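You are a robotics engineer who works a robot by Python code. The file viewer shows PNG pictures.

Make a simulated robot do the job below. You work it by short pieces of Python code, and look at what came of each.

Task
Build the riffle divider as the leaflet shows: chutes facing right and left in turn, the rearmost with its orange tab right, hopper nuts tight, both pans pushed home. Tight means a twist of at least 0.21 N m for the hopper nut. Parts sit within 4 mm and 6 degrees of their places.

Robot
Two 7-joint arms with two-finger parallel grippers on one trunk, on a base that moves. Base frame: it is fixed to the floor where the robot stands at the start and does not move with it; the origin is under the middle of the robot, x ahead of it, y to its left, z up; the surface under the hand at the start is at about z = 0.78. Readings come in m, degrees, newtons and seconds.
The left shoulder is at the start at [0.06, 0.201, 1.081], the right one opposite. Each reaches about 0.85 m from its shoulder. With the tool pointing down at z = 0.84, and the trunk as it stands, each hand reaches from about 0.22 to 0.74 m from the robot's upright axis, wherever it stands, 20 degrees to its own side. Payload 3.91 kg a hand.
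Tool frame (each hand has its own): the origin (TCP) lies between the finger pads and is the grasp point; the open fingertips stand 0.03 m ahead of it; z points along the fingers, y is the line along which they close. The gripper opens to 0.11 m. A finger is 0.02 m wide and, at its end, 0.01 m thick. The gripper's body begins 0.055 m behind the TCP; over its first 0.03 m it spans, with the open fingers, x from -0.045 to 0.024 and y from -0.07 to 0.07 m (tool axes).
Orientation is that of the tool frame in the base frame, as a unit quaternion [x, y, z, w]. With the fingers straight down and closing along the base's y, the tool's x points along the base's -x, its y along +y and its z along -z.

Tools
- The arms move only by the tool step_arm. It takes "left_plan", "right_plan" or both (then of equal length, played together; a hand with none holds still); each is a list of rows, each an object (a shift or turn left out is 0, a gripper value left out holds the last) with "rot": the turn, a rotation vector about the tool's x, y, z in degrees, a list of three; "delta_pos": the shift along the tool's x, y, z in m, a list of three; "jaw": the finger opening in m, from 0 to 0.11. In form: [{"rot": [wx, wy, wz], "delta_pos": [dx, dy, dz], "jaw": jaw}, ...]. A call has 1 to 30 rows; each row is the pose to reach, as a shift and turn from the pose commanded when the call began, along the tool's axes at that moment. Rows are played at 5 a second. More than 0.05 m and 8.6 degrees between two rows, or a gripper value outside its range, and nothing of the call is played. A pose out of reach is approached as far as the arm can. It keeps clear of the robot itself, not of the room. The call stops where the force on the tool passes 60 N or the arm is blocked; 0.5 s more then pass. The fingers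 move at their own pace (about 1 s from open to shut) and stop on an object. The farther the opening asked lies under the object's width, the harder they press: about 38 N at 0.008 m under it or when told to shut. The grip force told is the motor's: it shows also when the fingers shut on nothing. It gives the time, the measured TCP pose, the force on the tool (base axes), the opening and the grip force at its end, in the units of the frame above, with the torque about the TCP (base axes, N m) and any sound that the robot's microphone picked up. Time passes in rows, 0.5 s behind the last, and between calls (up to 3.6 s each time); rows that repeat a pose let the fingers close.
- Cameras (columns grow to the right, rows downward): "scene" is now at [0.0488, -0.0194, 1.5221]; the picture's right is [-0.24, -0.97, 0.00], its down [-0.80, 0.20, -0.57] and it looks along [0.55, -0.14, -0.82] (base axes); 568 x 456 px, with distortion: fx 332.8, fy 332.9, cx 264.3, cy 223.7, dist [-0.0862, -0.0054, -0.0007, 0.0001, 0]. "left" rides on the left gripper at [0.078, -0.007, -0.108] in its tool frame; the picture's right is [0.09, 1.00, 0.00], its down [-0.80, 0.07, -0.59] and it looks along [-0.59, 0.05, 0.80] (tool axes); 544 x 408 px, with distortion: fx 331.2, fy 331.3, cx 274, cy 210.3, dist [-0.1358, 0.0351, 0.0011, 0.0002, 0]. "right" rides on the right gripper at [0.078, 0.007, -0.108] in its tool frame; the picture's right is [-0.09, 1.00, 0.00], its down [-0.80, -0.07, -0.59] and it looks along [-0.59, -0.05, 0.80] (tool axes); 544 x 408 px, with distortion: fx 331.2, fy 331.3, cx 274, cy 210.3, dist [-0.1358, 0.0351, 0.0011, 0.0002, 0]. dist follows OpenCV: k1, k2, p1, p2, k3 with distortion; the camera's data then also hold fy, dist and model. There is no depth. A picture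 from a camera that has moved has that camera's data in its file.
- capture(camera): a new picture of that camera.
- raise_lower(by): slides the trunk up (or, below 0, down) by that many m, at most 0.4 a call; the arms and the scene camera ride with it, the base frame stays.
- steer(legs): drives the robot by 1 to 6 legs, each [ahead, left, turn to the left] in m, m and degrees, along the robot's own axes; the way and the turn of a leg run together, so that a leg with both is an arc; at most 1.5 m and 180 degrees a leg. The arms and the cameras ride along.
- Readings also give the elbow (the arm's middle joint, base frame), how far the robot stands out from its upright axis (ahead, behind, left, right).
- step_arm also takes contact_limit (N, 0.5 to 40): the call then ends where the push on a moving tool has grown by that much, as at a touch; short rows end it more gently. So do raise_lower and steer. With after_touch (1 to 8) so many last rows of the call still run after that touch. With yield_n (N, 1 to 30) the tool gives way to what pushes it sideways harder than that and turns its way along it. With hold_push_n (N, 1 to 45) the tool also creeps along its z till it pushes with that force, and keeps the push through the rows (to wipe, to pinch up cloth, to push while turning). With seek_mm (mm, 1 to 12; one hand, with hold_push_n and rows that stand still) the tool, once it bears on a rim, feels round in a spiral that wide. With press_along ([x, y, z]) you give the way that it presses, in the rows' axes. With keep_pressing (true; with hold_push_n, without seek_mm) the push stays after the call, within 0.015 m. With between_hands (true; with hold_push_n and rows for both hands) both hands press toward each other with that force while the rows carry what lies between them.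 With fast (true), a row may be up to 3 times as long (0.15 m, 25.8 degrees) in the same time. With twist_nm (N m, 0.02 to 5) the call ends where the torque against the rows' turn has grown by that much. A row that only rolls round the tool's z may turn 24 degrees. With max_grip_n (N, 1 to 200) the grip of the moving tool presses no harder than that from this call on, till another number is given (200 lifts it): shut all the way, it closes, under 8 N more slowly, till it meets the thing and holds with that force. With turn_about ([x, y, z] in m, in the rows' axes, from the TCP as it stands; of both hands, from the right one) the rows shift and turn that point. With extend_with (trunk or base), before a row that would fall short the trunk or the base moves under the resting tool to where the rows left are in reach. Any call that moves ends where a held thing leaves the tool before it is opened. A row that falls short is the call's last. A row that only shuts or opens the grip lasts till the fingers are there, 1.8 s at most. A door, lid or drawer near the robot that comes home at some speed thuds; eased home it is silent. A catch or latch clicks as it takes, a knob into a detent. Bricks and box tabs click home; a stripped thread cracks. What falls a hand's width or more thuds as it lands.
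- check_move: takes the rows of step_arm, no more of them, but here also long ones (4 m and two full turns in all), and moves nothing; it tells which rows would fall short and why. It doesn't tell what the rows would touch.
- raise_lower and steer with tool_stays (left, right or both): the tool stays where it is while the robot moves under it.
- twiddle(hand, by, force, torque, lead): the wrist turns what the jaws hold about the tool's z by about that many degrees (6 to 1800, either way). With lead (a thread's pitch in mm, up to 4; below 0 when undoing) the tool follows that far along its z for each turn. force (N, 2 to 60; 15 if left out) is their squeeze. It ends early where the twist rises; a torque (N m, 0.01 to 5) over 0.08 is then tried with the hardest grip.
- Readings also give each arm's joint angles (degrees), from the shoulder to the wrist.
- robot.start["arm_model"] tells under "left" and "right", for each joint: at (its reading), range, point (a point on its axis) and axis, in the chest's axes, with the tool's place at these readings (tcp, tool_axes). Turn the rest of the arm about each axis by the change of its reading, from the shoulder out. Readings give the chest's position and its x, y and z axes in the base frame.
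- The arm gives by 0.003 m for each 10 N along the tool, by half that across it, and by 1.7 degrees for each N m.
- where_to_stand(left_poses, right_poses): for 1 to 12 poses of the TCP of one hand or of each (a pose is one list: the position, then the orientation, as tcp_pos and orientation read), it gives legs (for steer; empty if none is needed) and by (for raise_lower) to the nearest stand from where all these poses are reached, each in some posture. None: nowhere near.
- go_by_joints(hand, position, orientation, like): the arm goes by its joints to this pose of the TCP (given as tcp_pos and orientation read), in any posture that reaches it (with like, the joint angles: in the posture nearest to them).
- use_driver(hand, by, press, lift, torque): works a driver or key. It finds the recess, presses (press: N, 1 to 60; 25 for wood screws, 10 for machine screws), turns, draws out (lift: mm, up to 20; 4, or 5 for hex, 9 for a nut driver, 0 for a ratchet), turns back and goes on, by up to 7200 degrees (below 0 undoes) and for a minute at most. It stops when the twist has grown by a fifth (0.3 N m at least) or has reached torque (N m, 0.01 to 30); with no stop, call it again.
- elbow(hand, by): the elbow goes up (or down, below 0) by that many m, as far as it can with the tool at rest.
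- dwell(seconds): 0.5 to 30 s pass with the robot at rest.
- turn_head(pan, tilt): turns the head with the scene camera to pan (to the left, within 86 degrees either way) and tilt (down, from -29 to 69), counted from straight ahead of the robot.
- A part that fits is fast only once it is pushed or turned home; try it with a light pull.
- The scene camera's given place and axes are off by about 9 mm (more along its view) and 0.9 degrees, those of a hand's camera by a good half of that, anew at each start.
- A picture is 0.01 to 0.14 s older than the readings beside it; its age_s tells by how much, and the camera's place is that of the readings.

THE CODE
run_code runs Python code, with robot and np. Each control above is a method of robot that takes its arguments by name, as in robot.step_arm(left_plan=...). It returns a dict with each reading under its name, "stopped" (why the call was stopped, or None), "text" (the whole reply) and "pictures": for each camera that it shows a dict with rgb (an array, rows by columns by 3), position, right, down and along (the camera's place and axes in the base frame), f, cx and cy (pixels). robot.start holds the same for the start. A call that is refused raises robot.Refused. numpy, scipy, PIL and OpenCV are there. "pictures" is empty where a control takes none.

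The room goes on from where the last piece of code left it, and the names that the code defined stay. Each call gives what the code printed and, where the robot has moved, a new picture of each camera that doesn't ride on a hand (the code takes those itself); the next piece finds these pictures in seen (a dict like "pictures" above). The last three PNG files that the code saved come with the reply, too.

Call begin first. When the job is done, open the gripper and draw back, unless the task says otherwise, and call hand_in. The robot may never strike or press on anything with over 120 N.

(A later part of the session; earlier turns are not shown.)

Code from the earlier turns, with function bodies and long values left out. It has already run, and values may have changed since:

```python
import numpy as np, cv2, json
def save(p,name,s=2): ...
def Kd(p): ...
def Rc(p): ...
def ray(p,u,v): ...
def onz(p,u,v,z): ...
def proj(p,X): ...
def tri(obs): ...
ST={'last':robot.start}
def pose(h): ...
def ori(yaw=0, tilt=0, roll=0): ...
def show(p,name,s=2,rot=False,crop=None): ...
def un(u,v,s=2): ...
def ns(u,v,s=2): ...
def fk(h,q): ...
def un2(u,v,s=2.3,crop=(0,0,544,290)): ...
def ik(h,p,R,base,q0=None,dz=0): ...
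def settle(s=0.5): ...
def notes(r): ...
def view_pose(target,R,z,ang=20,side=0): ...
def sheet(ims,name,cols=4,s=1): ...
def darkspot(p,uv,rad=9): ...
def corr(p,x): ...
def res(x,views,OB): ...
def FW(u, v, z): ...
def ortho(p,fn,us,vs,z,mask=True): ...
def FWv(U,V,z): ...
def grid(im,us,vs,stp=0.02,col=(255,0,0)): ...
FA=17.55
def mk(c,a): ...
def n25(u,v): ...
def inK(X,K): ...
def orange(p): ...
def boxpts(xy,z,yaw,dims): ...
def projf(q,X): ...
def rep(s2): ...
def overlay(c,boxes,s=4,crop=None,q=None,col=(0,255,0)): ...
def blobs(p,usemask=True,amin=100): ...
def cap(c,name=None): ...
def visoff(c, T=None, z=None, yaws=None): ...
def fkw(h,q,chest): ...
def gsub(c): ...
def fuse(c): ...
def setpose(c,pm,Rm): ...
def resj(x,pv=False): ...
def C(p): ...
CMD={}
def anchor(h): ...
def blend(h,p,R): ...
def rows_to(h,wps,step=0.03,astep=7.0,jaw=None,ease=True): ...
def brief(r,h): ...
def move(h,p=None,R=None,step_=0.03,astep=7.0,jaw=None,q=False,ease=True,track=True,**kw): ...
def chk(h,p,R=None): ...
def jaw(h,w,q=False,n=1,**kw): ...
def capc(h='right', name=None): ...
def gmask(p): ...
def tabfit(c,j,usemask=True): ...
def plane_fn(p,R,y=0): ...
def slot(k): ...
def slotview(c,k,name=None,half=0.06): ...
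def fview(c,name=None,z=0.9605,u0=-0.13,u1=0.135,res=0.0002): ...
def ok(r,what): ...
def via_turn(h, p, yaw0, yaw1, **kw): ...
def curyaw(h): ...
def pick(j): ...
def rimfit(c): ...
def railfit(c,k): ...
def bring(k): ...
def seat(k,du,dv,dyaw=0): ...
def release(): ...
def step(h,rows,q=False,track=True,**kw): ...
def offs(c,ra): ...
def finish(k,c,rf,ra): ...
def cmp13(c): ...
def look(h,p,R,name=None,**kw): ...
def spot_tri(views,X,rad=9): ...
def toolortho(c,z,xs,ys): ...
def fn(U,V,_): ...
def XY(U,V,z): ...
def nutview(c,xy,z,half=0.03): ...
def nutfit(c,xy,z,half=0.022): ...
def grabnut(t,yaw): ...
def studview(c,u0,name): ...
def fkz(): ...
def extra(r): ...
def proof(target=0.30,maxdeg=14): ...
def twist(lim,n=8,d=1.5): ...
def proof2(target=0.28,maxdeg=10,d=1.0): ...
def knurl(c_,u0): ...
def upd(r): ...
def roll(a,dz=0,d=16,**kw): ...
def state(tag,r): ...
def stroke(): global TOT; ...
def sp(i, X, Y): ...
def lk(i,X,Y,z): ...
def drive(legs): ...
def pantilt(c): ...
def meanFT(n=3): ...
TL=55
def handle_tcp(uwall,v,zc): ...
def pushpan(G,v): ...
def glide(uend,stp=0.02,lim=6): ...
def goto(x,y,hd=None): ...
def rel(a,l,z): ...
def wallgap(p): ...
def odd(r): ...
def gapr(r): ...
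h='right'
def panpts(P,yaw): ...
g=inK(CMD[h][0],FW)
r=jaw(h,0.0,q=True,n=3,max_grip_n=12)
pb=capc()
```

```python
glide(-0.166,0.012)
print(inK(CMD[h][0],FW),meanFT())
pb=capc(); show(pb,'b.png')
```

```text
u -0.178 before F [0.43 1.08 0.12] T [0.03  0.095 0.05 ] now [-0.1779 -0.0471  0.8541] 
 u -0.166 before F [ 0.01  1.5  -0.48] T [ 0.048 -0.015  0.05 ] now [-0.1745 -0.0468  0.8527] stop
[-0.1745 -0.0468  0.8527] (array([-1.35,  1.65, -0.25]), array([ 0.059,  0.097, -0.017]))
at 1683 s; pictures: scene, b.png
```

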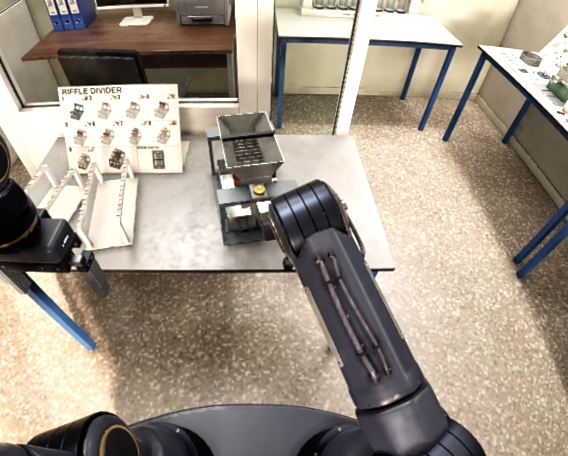

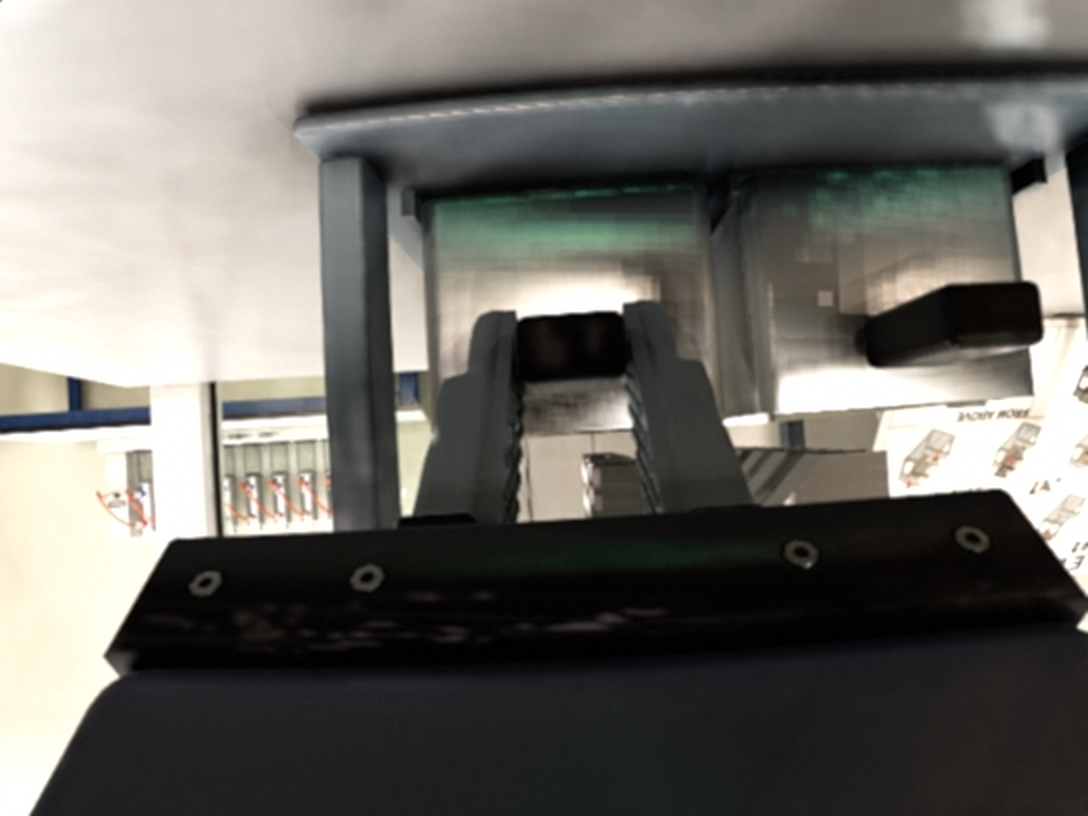

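```python
g=inK(CMD[h][0],FW); R0=CMD[h][1]
r=move(h,np.array(FW(g[0]+0.0012,g[1],g[2])),R0,step_=0.001,q=True,track=False); print(r['stopped'],meanFT())
r=move(h,np.array(FW(g[0]+0.0002,g[1],g[2])),R0,step_=0.001,q=True,track=False); print(r['stopped'],meanFT())
r=jaw(h,0.028,q=True); r=jaw(h,0.040,q=True); print(r['right_width'],meanFT())
r=move(h,np.array(FW(g[0]-0.06,g[1],g[2]+0.002)),R0,step_=0.006,contact_limit=3,q=True); ok(r,'back')
pb=capc(); show(pb,'b.png')
r=move(h,np.array(FW(-0.27,0.0,0.865)),ori(FA,50),step_=0.015,contact_limit=3,q=True); ok(r,'back')
r=jaw(h,0.11,q=True)
settle(0.5)
pc=capc(); show(pc,'c.png',rot=True)
```

```text
None (array([-5.  ,  2.07, -0.01]), array([0.045, 0.087, 0.01 ]))
None (array([-2.42,  1.81, -0.03]), array([0.047, 0.093, 0.007]))
0.0406 (array([ 0.04, -0.25,  0.01]), array([ 0.006,  0.009, -0.003]))
at 1698 s; pictures: scene, b.png, c.png
```

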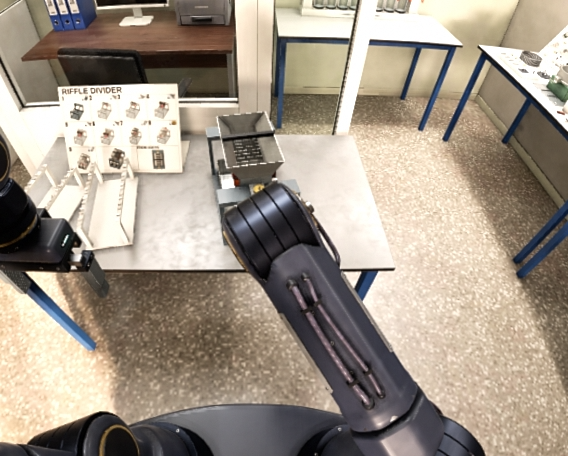

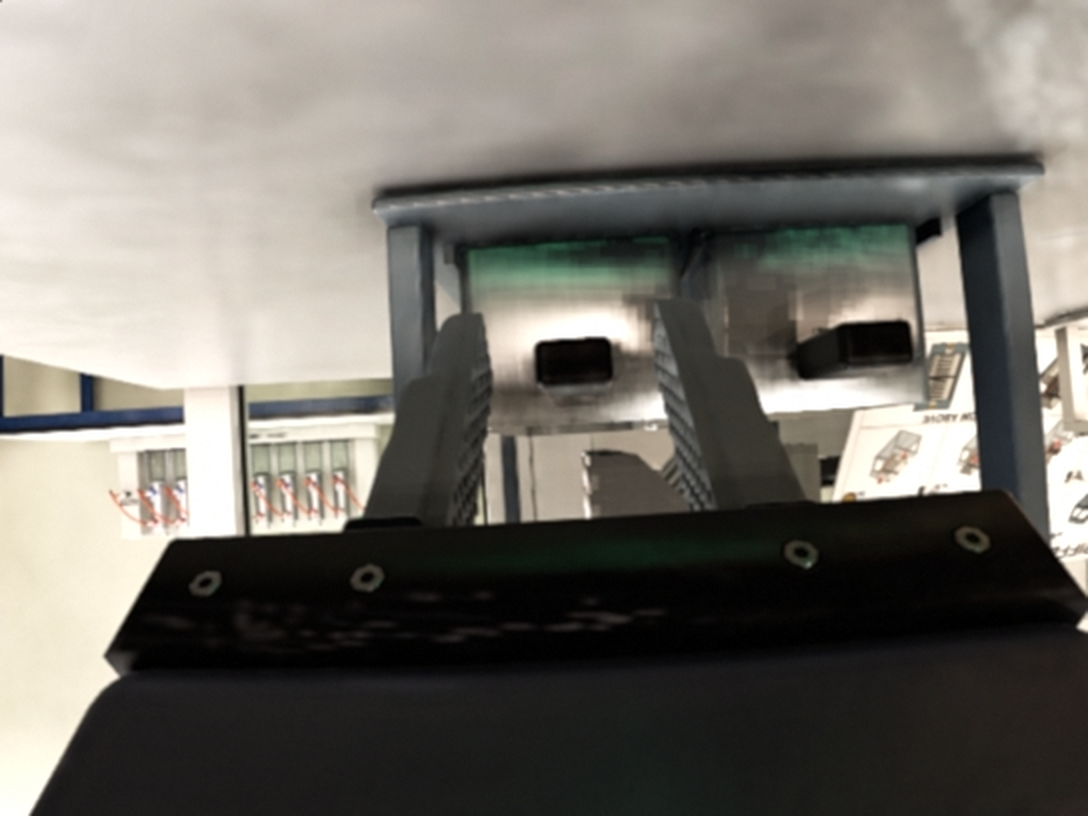

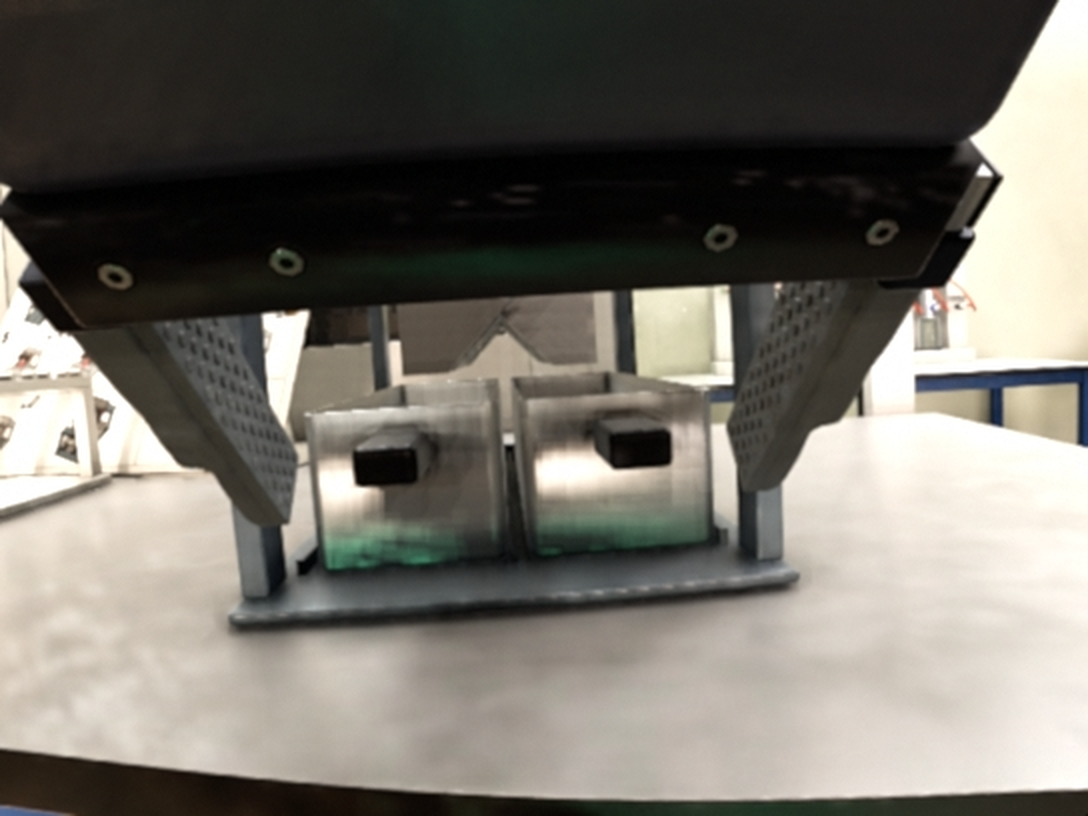

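```python
r=move(h,np.array(FW(-0.29,0.0,0.90)),ori(FA,35),step_=0.015,contact_limit=3,q=True); ok(r,'a')
r=move(h,np.array(FW(-0.255,0.0,0.91)),ori(FA,5),step_=0.015,contact_limit=3,q=True); ok(r,'b')
settle(0.5)
pa=capc(); show(pa,'a.png',rot=True)
us=np.arange(-0.21,-0.09,0.0002); vs=np.arange(-0.12,0.12,0.0002)
ims=[grid(ortho(pa,FWv,us,vs,z)[0],us,vs) for z in (0.789,0.8435)]
sheet(ims,'o.png',cols=2)
```

```text
at 1704 s; pictures: scene, a.png, o.png
```

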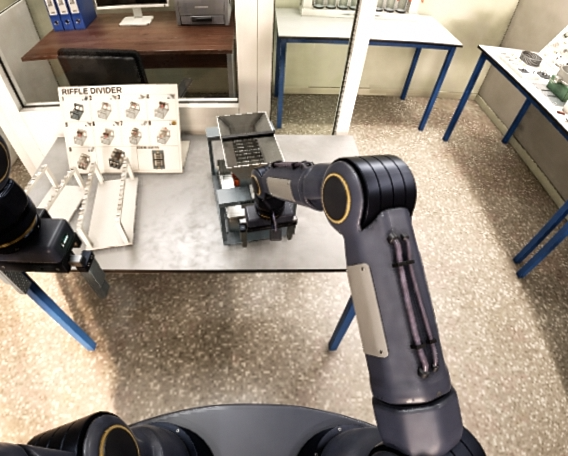

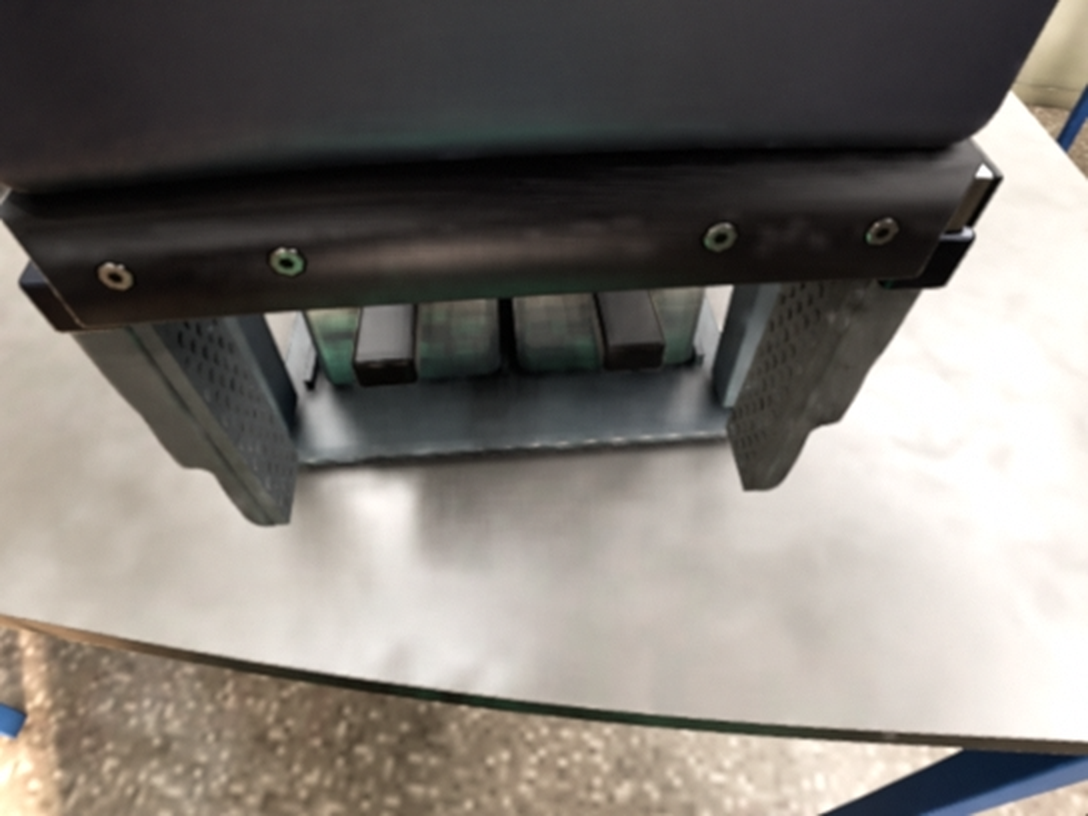

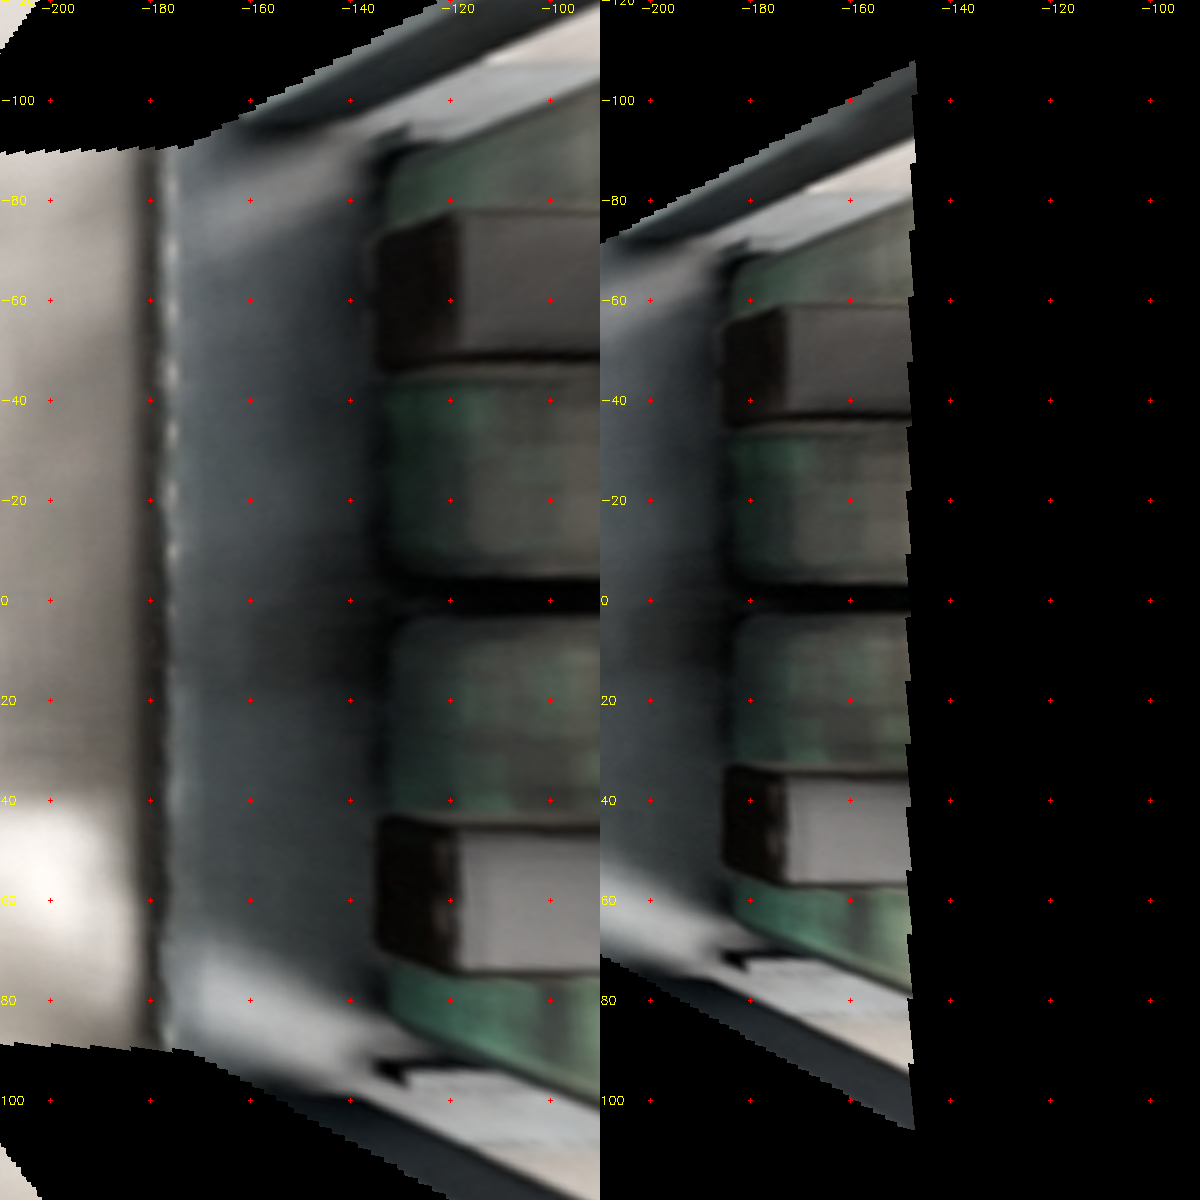

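```python
r=move(h,np.array(FW(-0.33,-0.06,0.95)),ori(FA,5),step_=0.02,contact_limit=4,q=True); ok(r,'a')
r=move(h,np.array(FW(-0.33,-0.24,1.0)),ori(FA+30,5),step_=0.03,q=True); ok(r,'b')
r=goto(-0.04,-0.60,5)
r=ST['last']; print(r['robot x, y, heading'],inK(np.array(r['right_tcp_pos']),FW),r['stands out'],r['left_tcp_pos'])
for P,R_ in [(FW(0.0,-0.25,0.98),ori(FA+90,15)),(FW(0.09,-0.22,0.92),ori(FA+90,15))]:
    print(chk(h,np.array(P),R_))
```

```text
drive None [-0.0465, -0.5972, 4.7] [] [0.625, 0.287, 0.344, 0.368]
[-0.0465, -0.5972, 4.7] [-0.2059 -0.3499  0.999 ] [0.625, 0.287, 0.344, 0.368] [0.2033, -0.3037, 1.2002]
right hand would fall short: row 2 (row 2: joint 4 at its end (1 is at the shoulder); short by 0.053 m and 14.0 degrees; no clear posture reaches the last pose from here; it does with the base 0.1 m ahead and 0.0 to the left; it does with the tool turned by [9.0, -28.0, -8.0] degrees about the base axes; with extend_with the robot looks for a place from which the rows are in reach)
right hand would fall short: row 2 (row 2: joint 4 at its end (1 is at the shoulder); short by 0.146 m and 27.0 degrees; no clear posture reaches the last pose from here; it does with the base 0.2 m ahead and 0.0 to the left; with extend_with the robot looks for a place from which the rows are in reach)
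at 1712 s; pictures: scene
```

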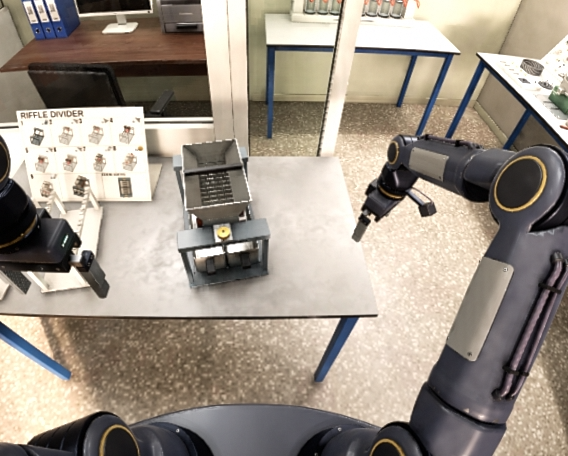

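```python
P=np.array(FW(-0.04,-0.22,0.985)); R_=ori(FA+60,36)
print(chk(h,P,R_))
if 'every row' in chk(h,P,R_):
    r=move(h,P,R_,step_=0.025,contact_limit=5,q=True); ok(r,'view'); settle(0.5)
    print(r['right_joint angles'])
    pa=capc(); show(pa,'a.png',rot=True,s=3)
r=robot.turn_head(pan=10,tilt=42); upd(r)
s=cap('scene'); show(s,'s.png',s=3)
```

```text
every row is in reach
[8.6, 67.9, 21.5, 42.7, -5.7, 60.8, -74.2]
at 1723 s; pictures: scene, a.png, s.png
```

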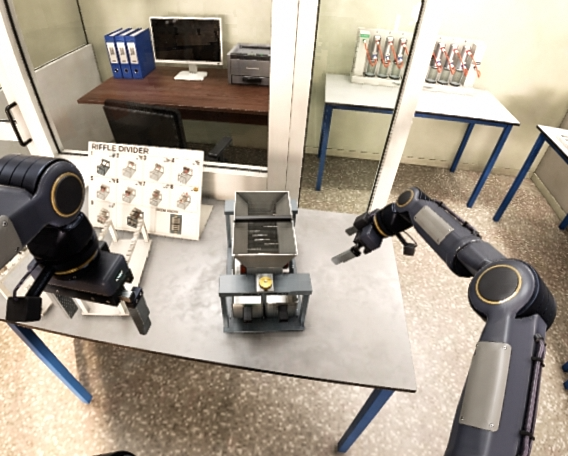

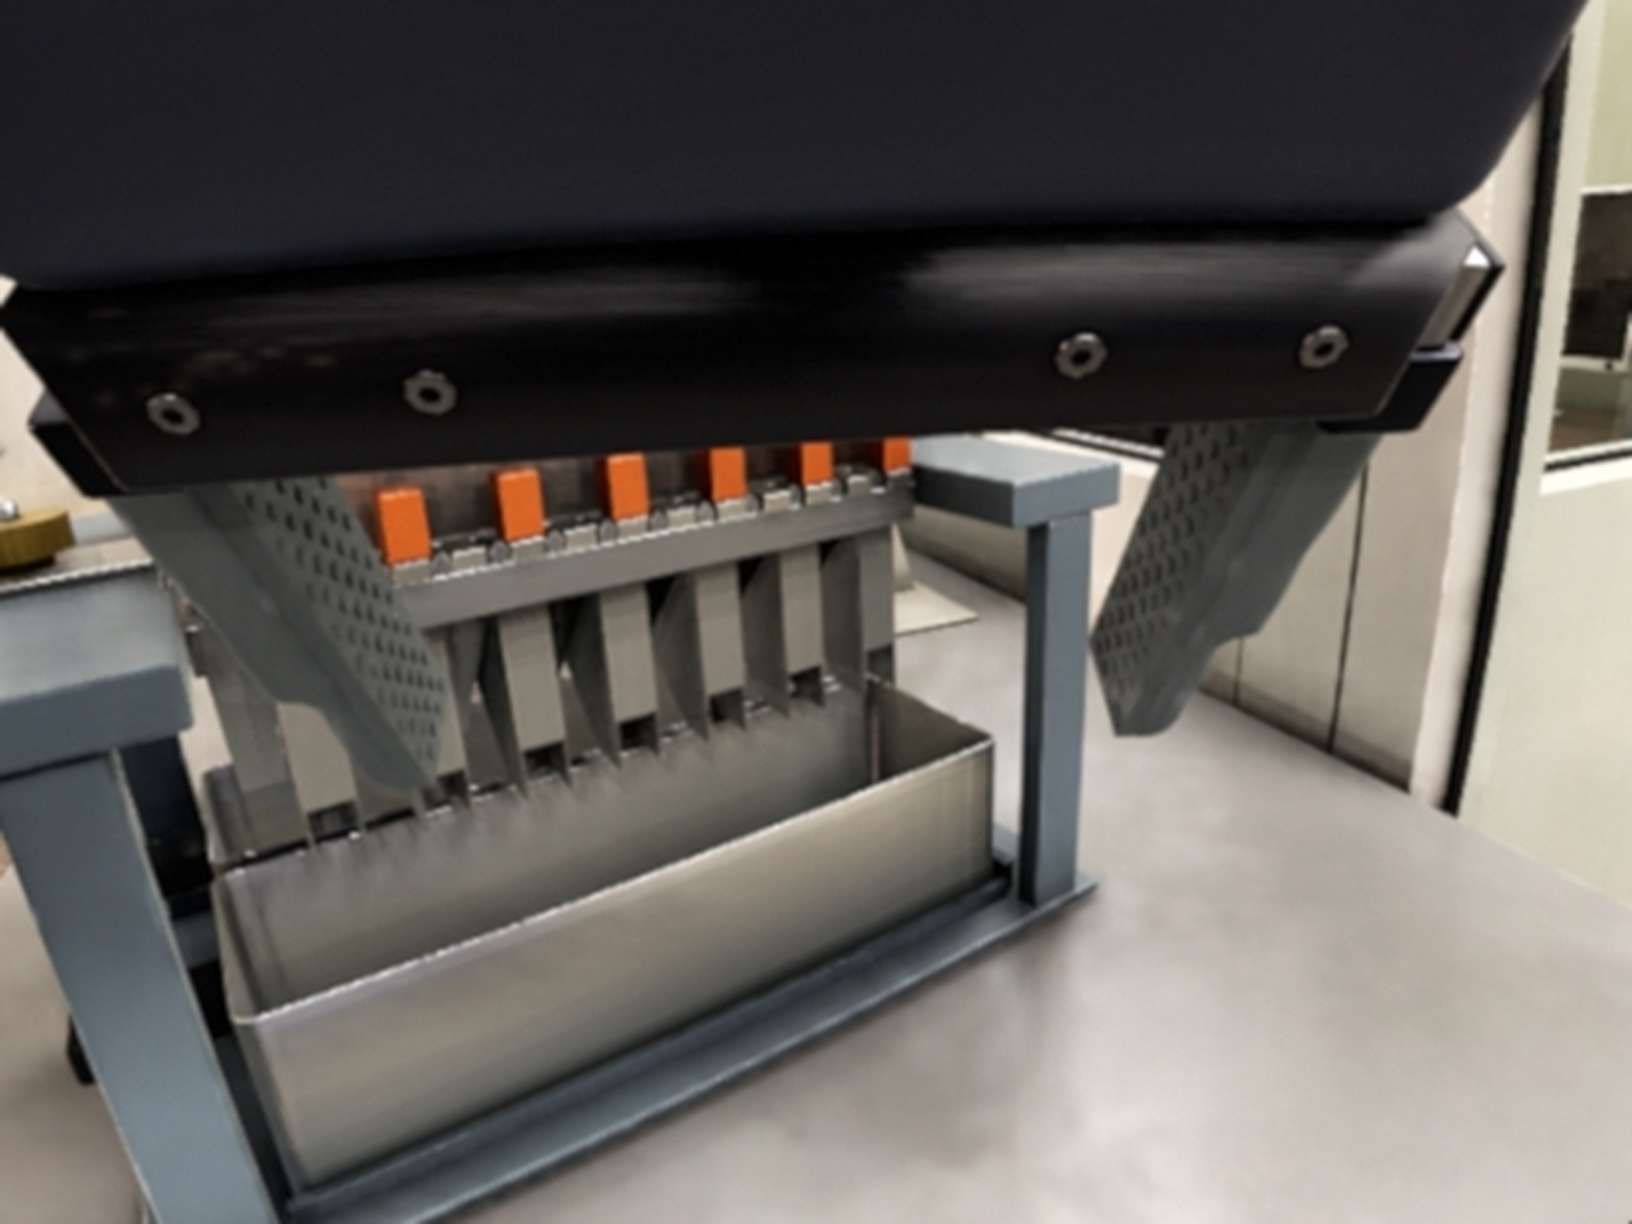

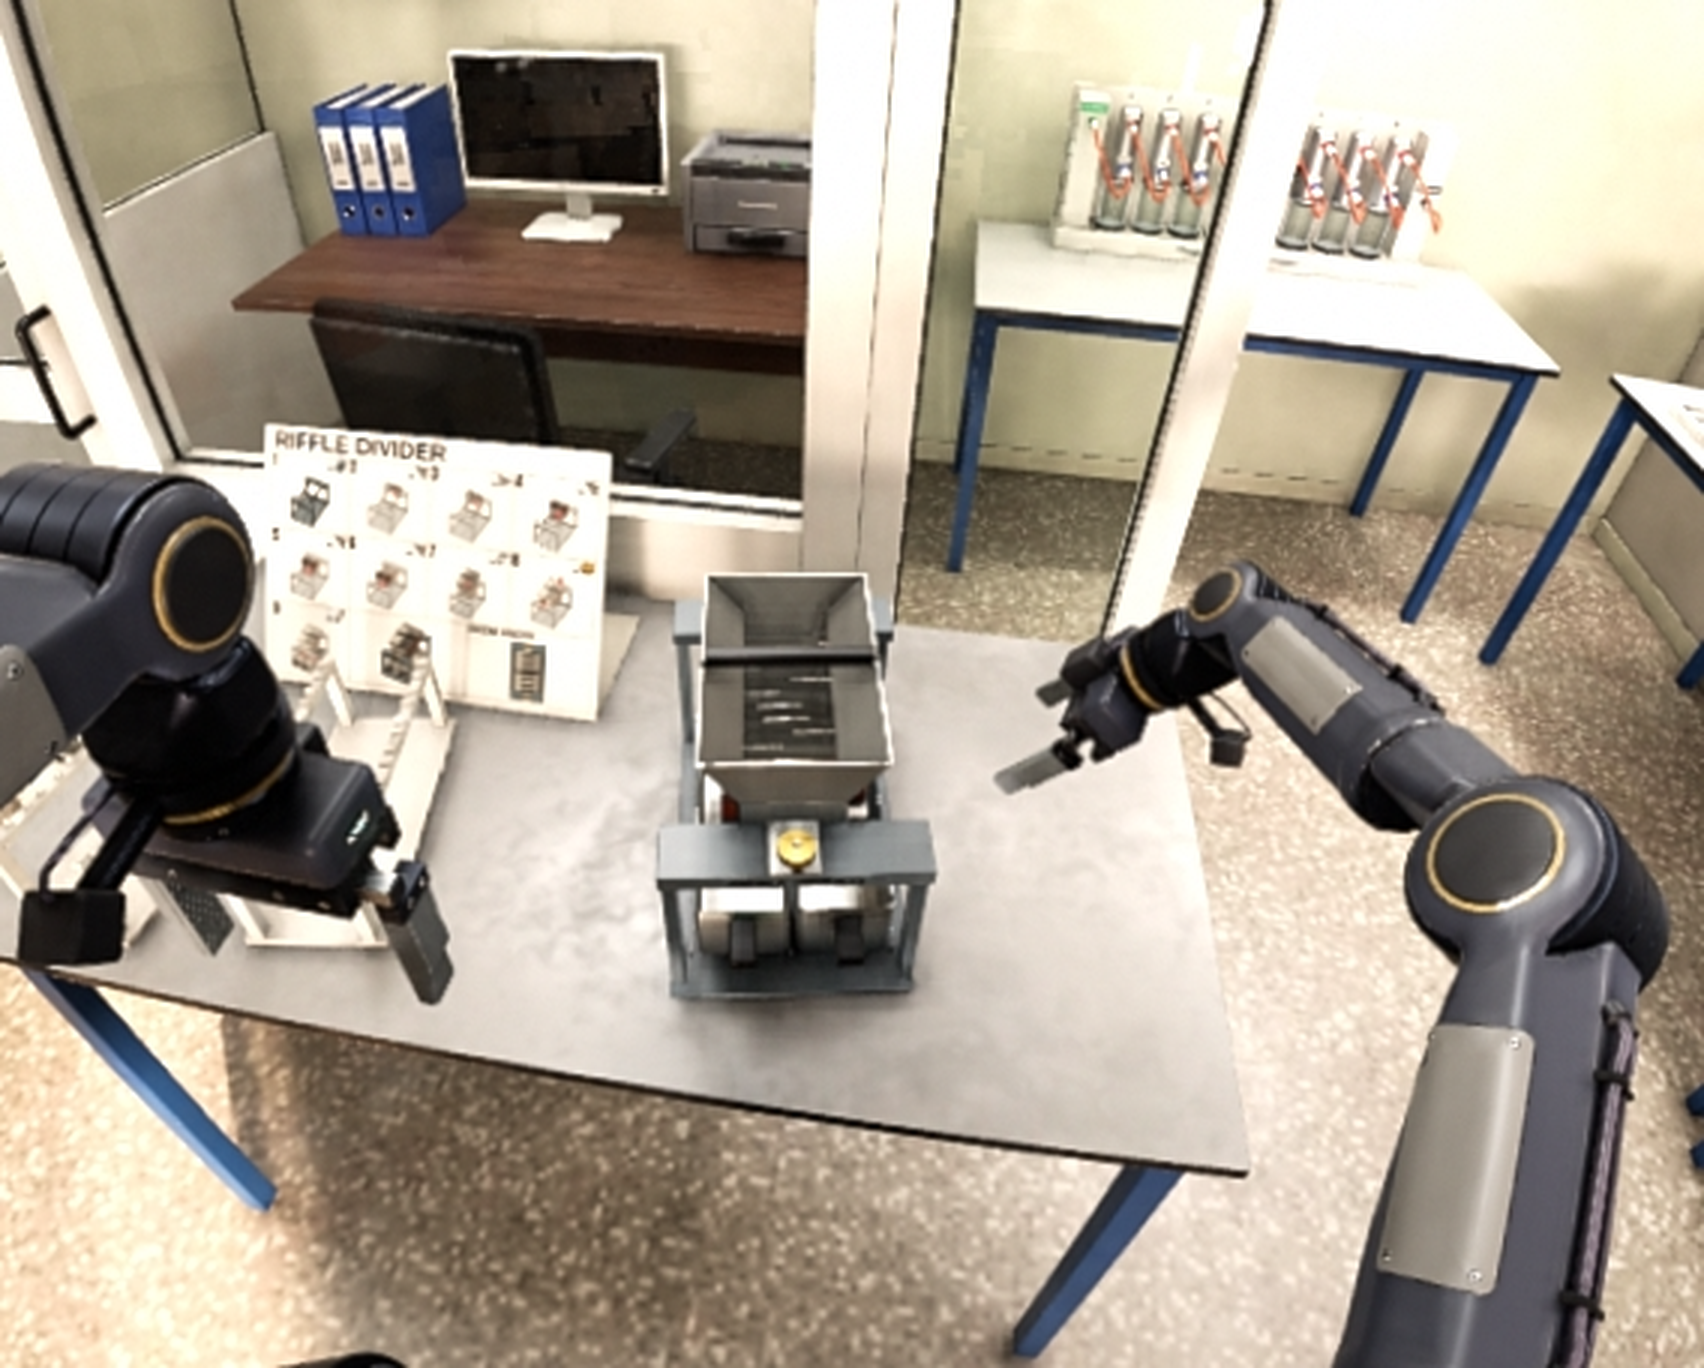

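```python
r=move(h,np.array([0.40,-0.80,1.08]),ori(20,5),step_=0.03,astep=6,contact_limit=6,q=True); ok(r,'back')
r=goto(-0.20,-0.45,5)
r=robot.turn_head(pan=18,tilt=42); upd(r)
r=robot.dwell(seconds=2); upd(r)
print(r['right_width'],r['left_width'],r['right_tcp_pos'],r['left_tcp_pos'],r['right_wrist_force'],r['left_wrist_force'])
r=goto(-0.12,-0.20,0)
r=robot.turn_head(pan=-5,tilt=45); upd(r)
s=cap('scene'); show(s,'s.png',s=2)
s0=robot.start['pictures']['scene']; show(s0,'s0.png',s=2)
```

```text
drive None [-0.1978, -0.4531, 4.9] [] [0.471, 0.287, 0.344, 0.364]
0.1101 0.1098 [0.2489, -0.6567, 1.0799] [0.0531, -0.1591, 1.2012] [-0.2, 1.1, -0.2] [0.4, 0.8, 0.4]
drive None [-0.1209, -0.1968, -0.0] [] [0.471, 0.287, 0.344, 0.364]
at 1745 s; pictures: scene, s.png, s0.png
```

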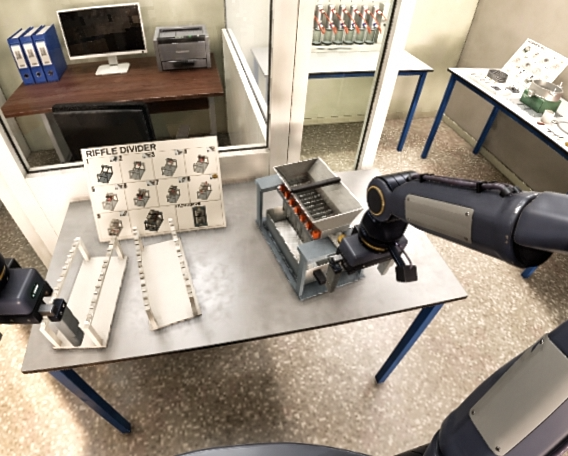

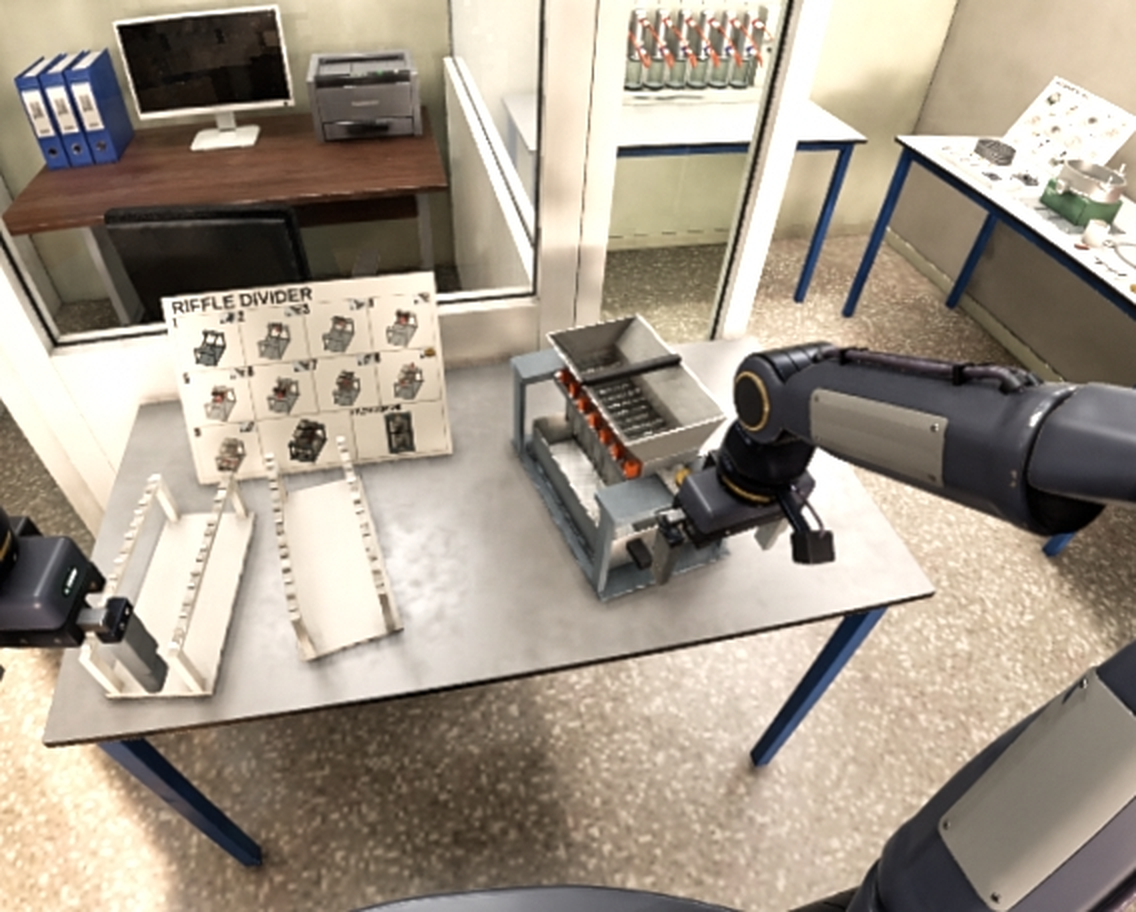

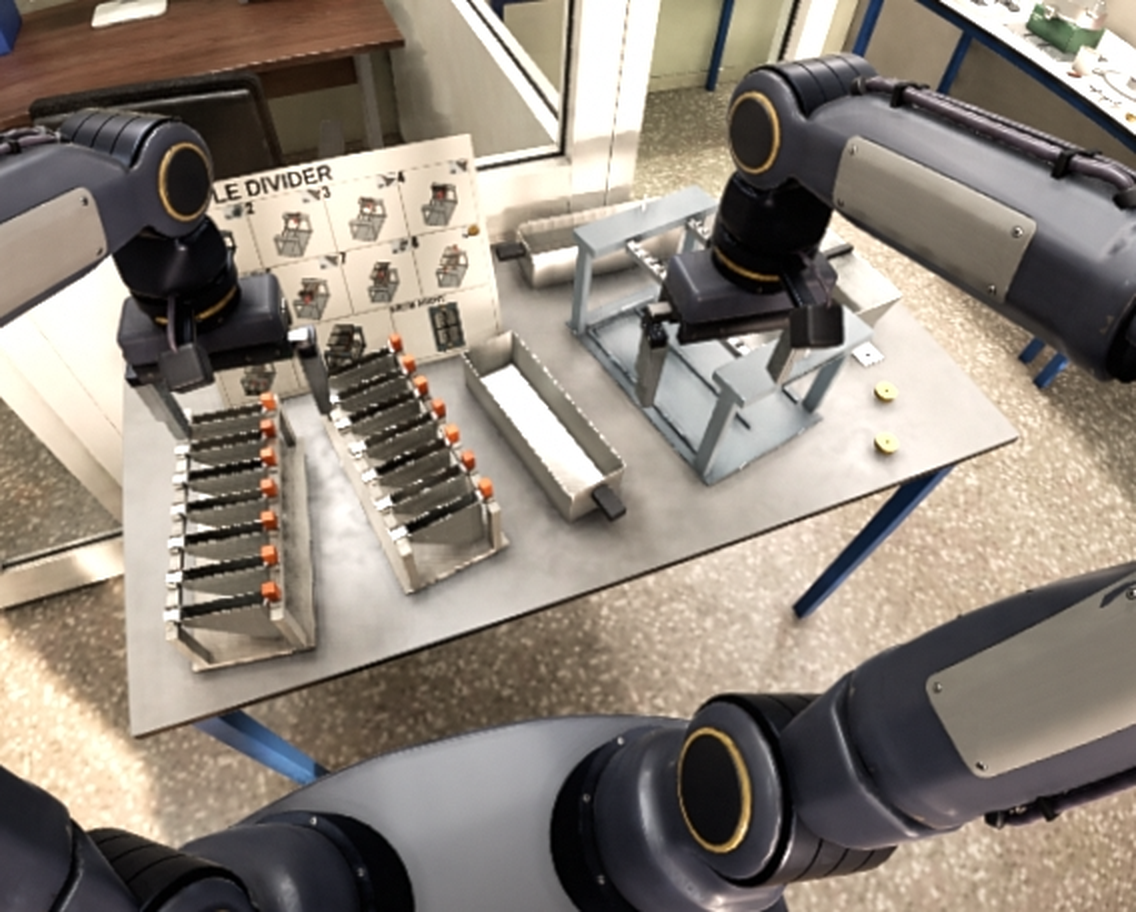

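```python
A=[(192,670),(315,648),(411,593),(508,545),(709,484)]
B=[(108,696),(212,695),(308,660),(402,629),(603,601)]
for a,b in zip(A,B):
    pa_=onz(s0,a[0]/2,a[1]/2,0.784); pb_=onz(s,b[0]/2,b[1]/2,0.784)
    print(np.round(pa_,3),np.round(pb_,3),round(np.linalg.norm(pa_-pb_),3))
print('leaflet top right',np.round(onz(s0,470/2,134/2,1.08),3),np.round(onz(s,433/2,272/2,1.08),3))
P=np.array([0.17,-0.55,1.13]); print(chk(h,P,ori(0,0)))
r=move(h,P,ori(0,0),step_=0.03,contact_limit=6,q=True); ok(r,'park')
r=robot.dwell(seconds=1); upd(r); print(r['right_tcp_pos'],r['right_width'],r['left_width'])
s=cap('scene'); show(s,'s.png',s=5,crop=(230,130,400,320))
```

```text
[0.339 0.3   0.784] [0.337 0.3   0.784] 0.001
[0.334 0.159 0.784] [0.333 0.161 0.784] 0.001
[0.375 0.043 0.784] [0.374 0.042 0.784] 0.001
[ 0.409 -0.082  0.784] [ 0.411 -0.08   0.784] 0.003
[ 0.431 -0.356  0.784] [ 0.43  -0.357  0.784] 0.001
leaflet top right [ 0.818 -0.135  1.08 ] [ 0.822 -0.147  1.08 ]
every row is in reach
[0.1689, -0.5508, 1.1311] 0.1101 0.1098
at 1754 s; pictures: scene, s.png
```

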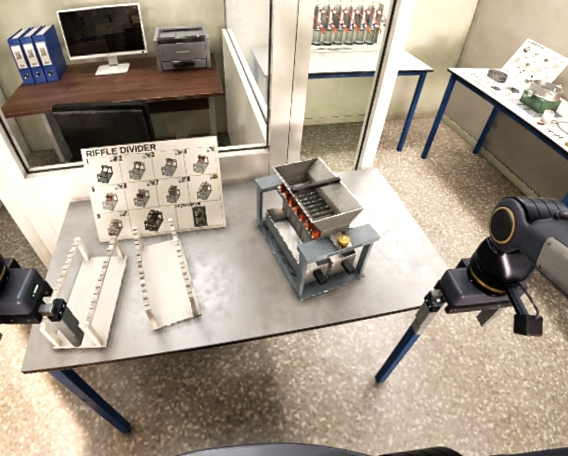

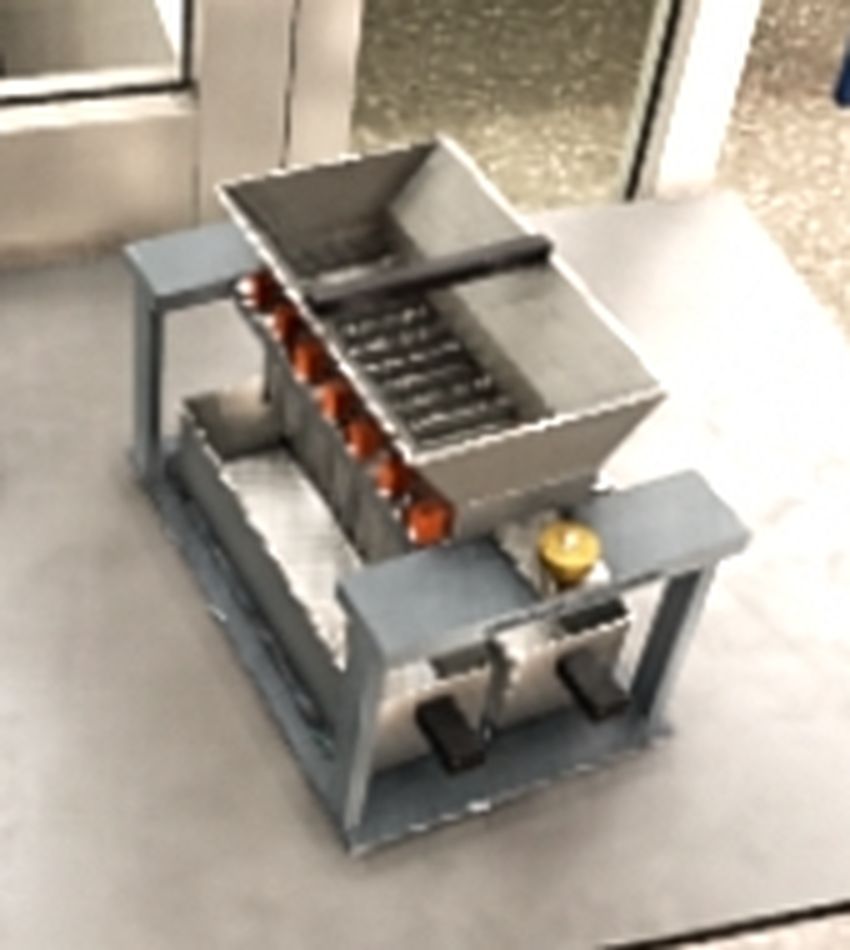

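Request:
hand_in()

```text
Handed in.
```

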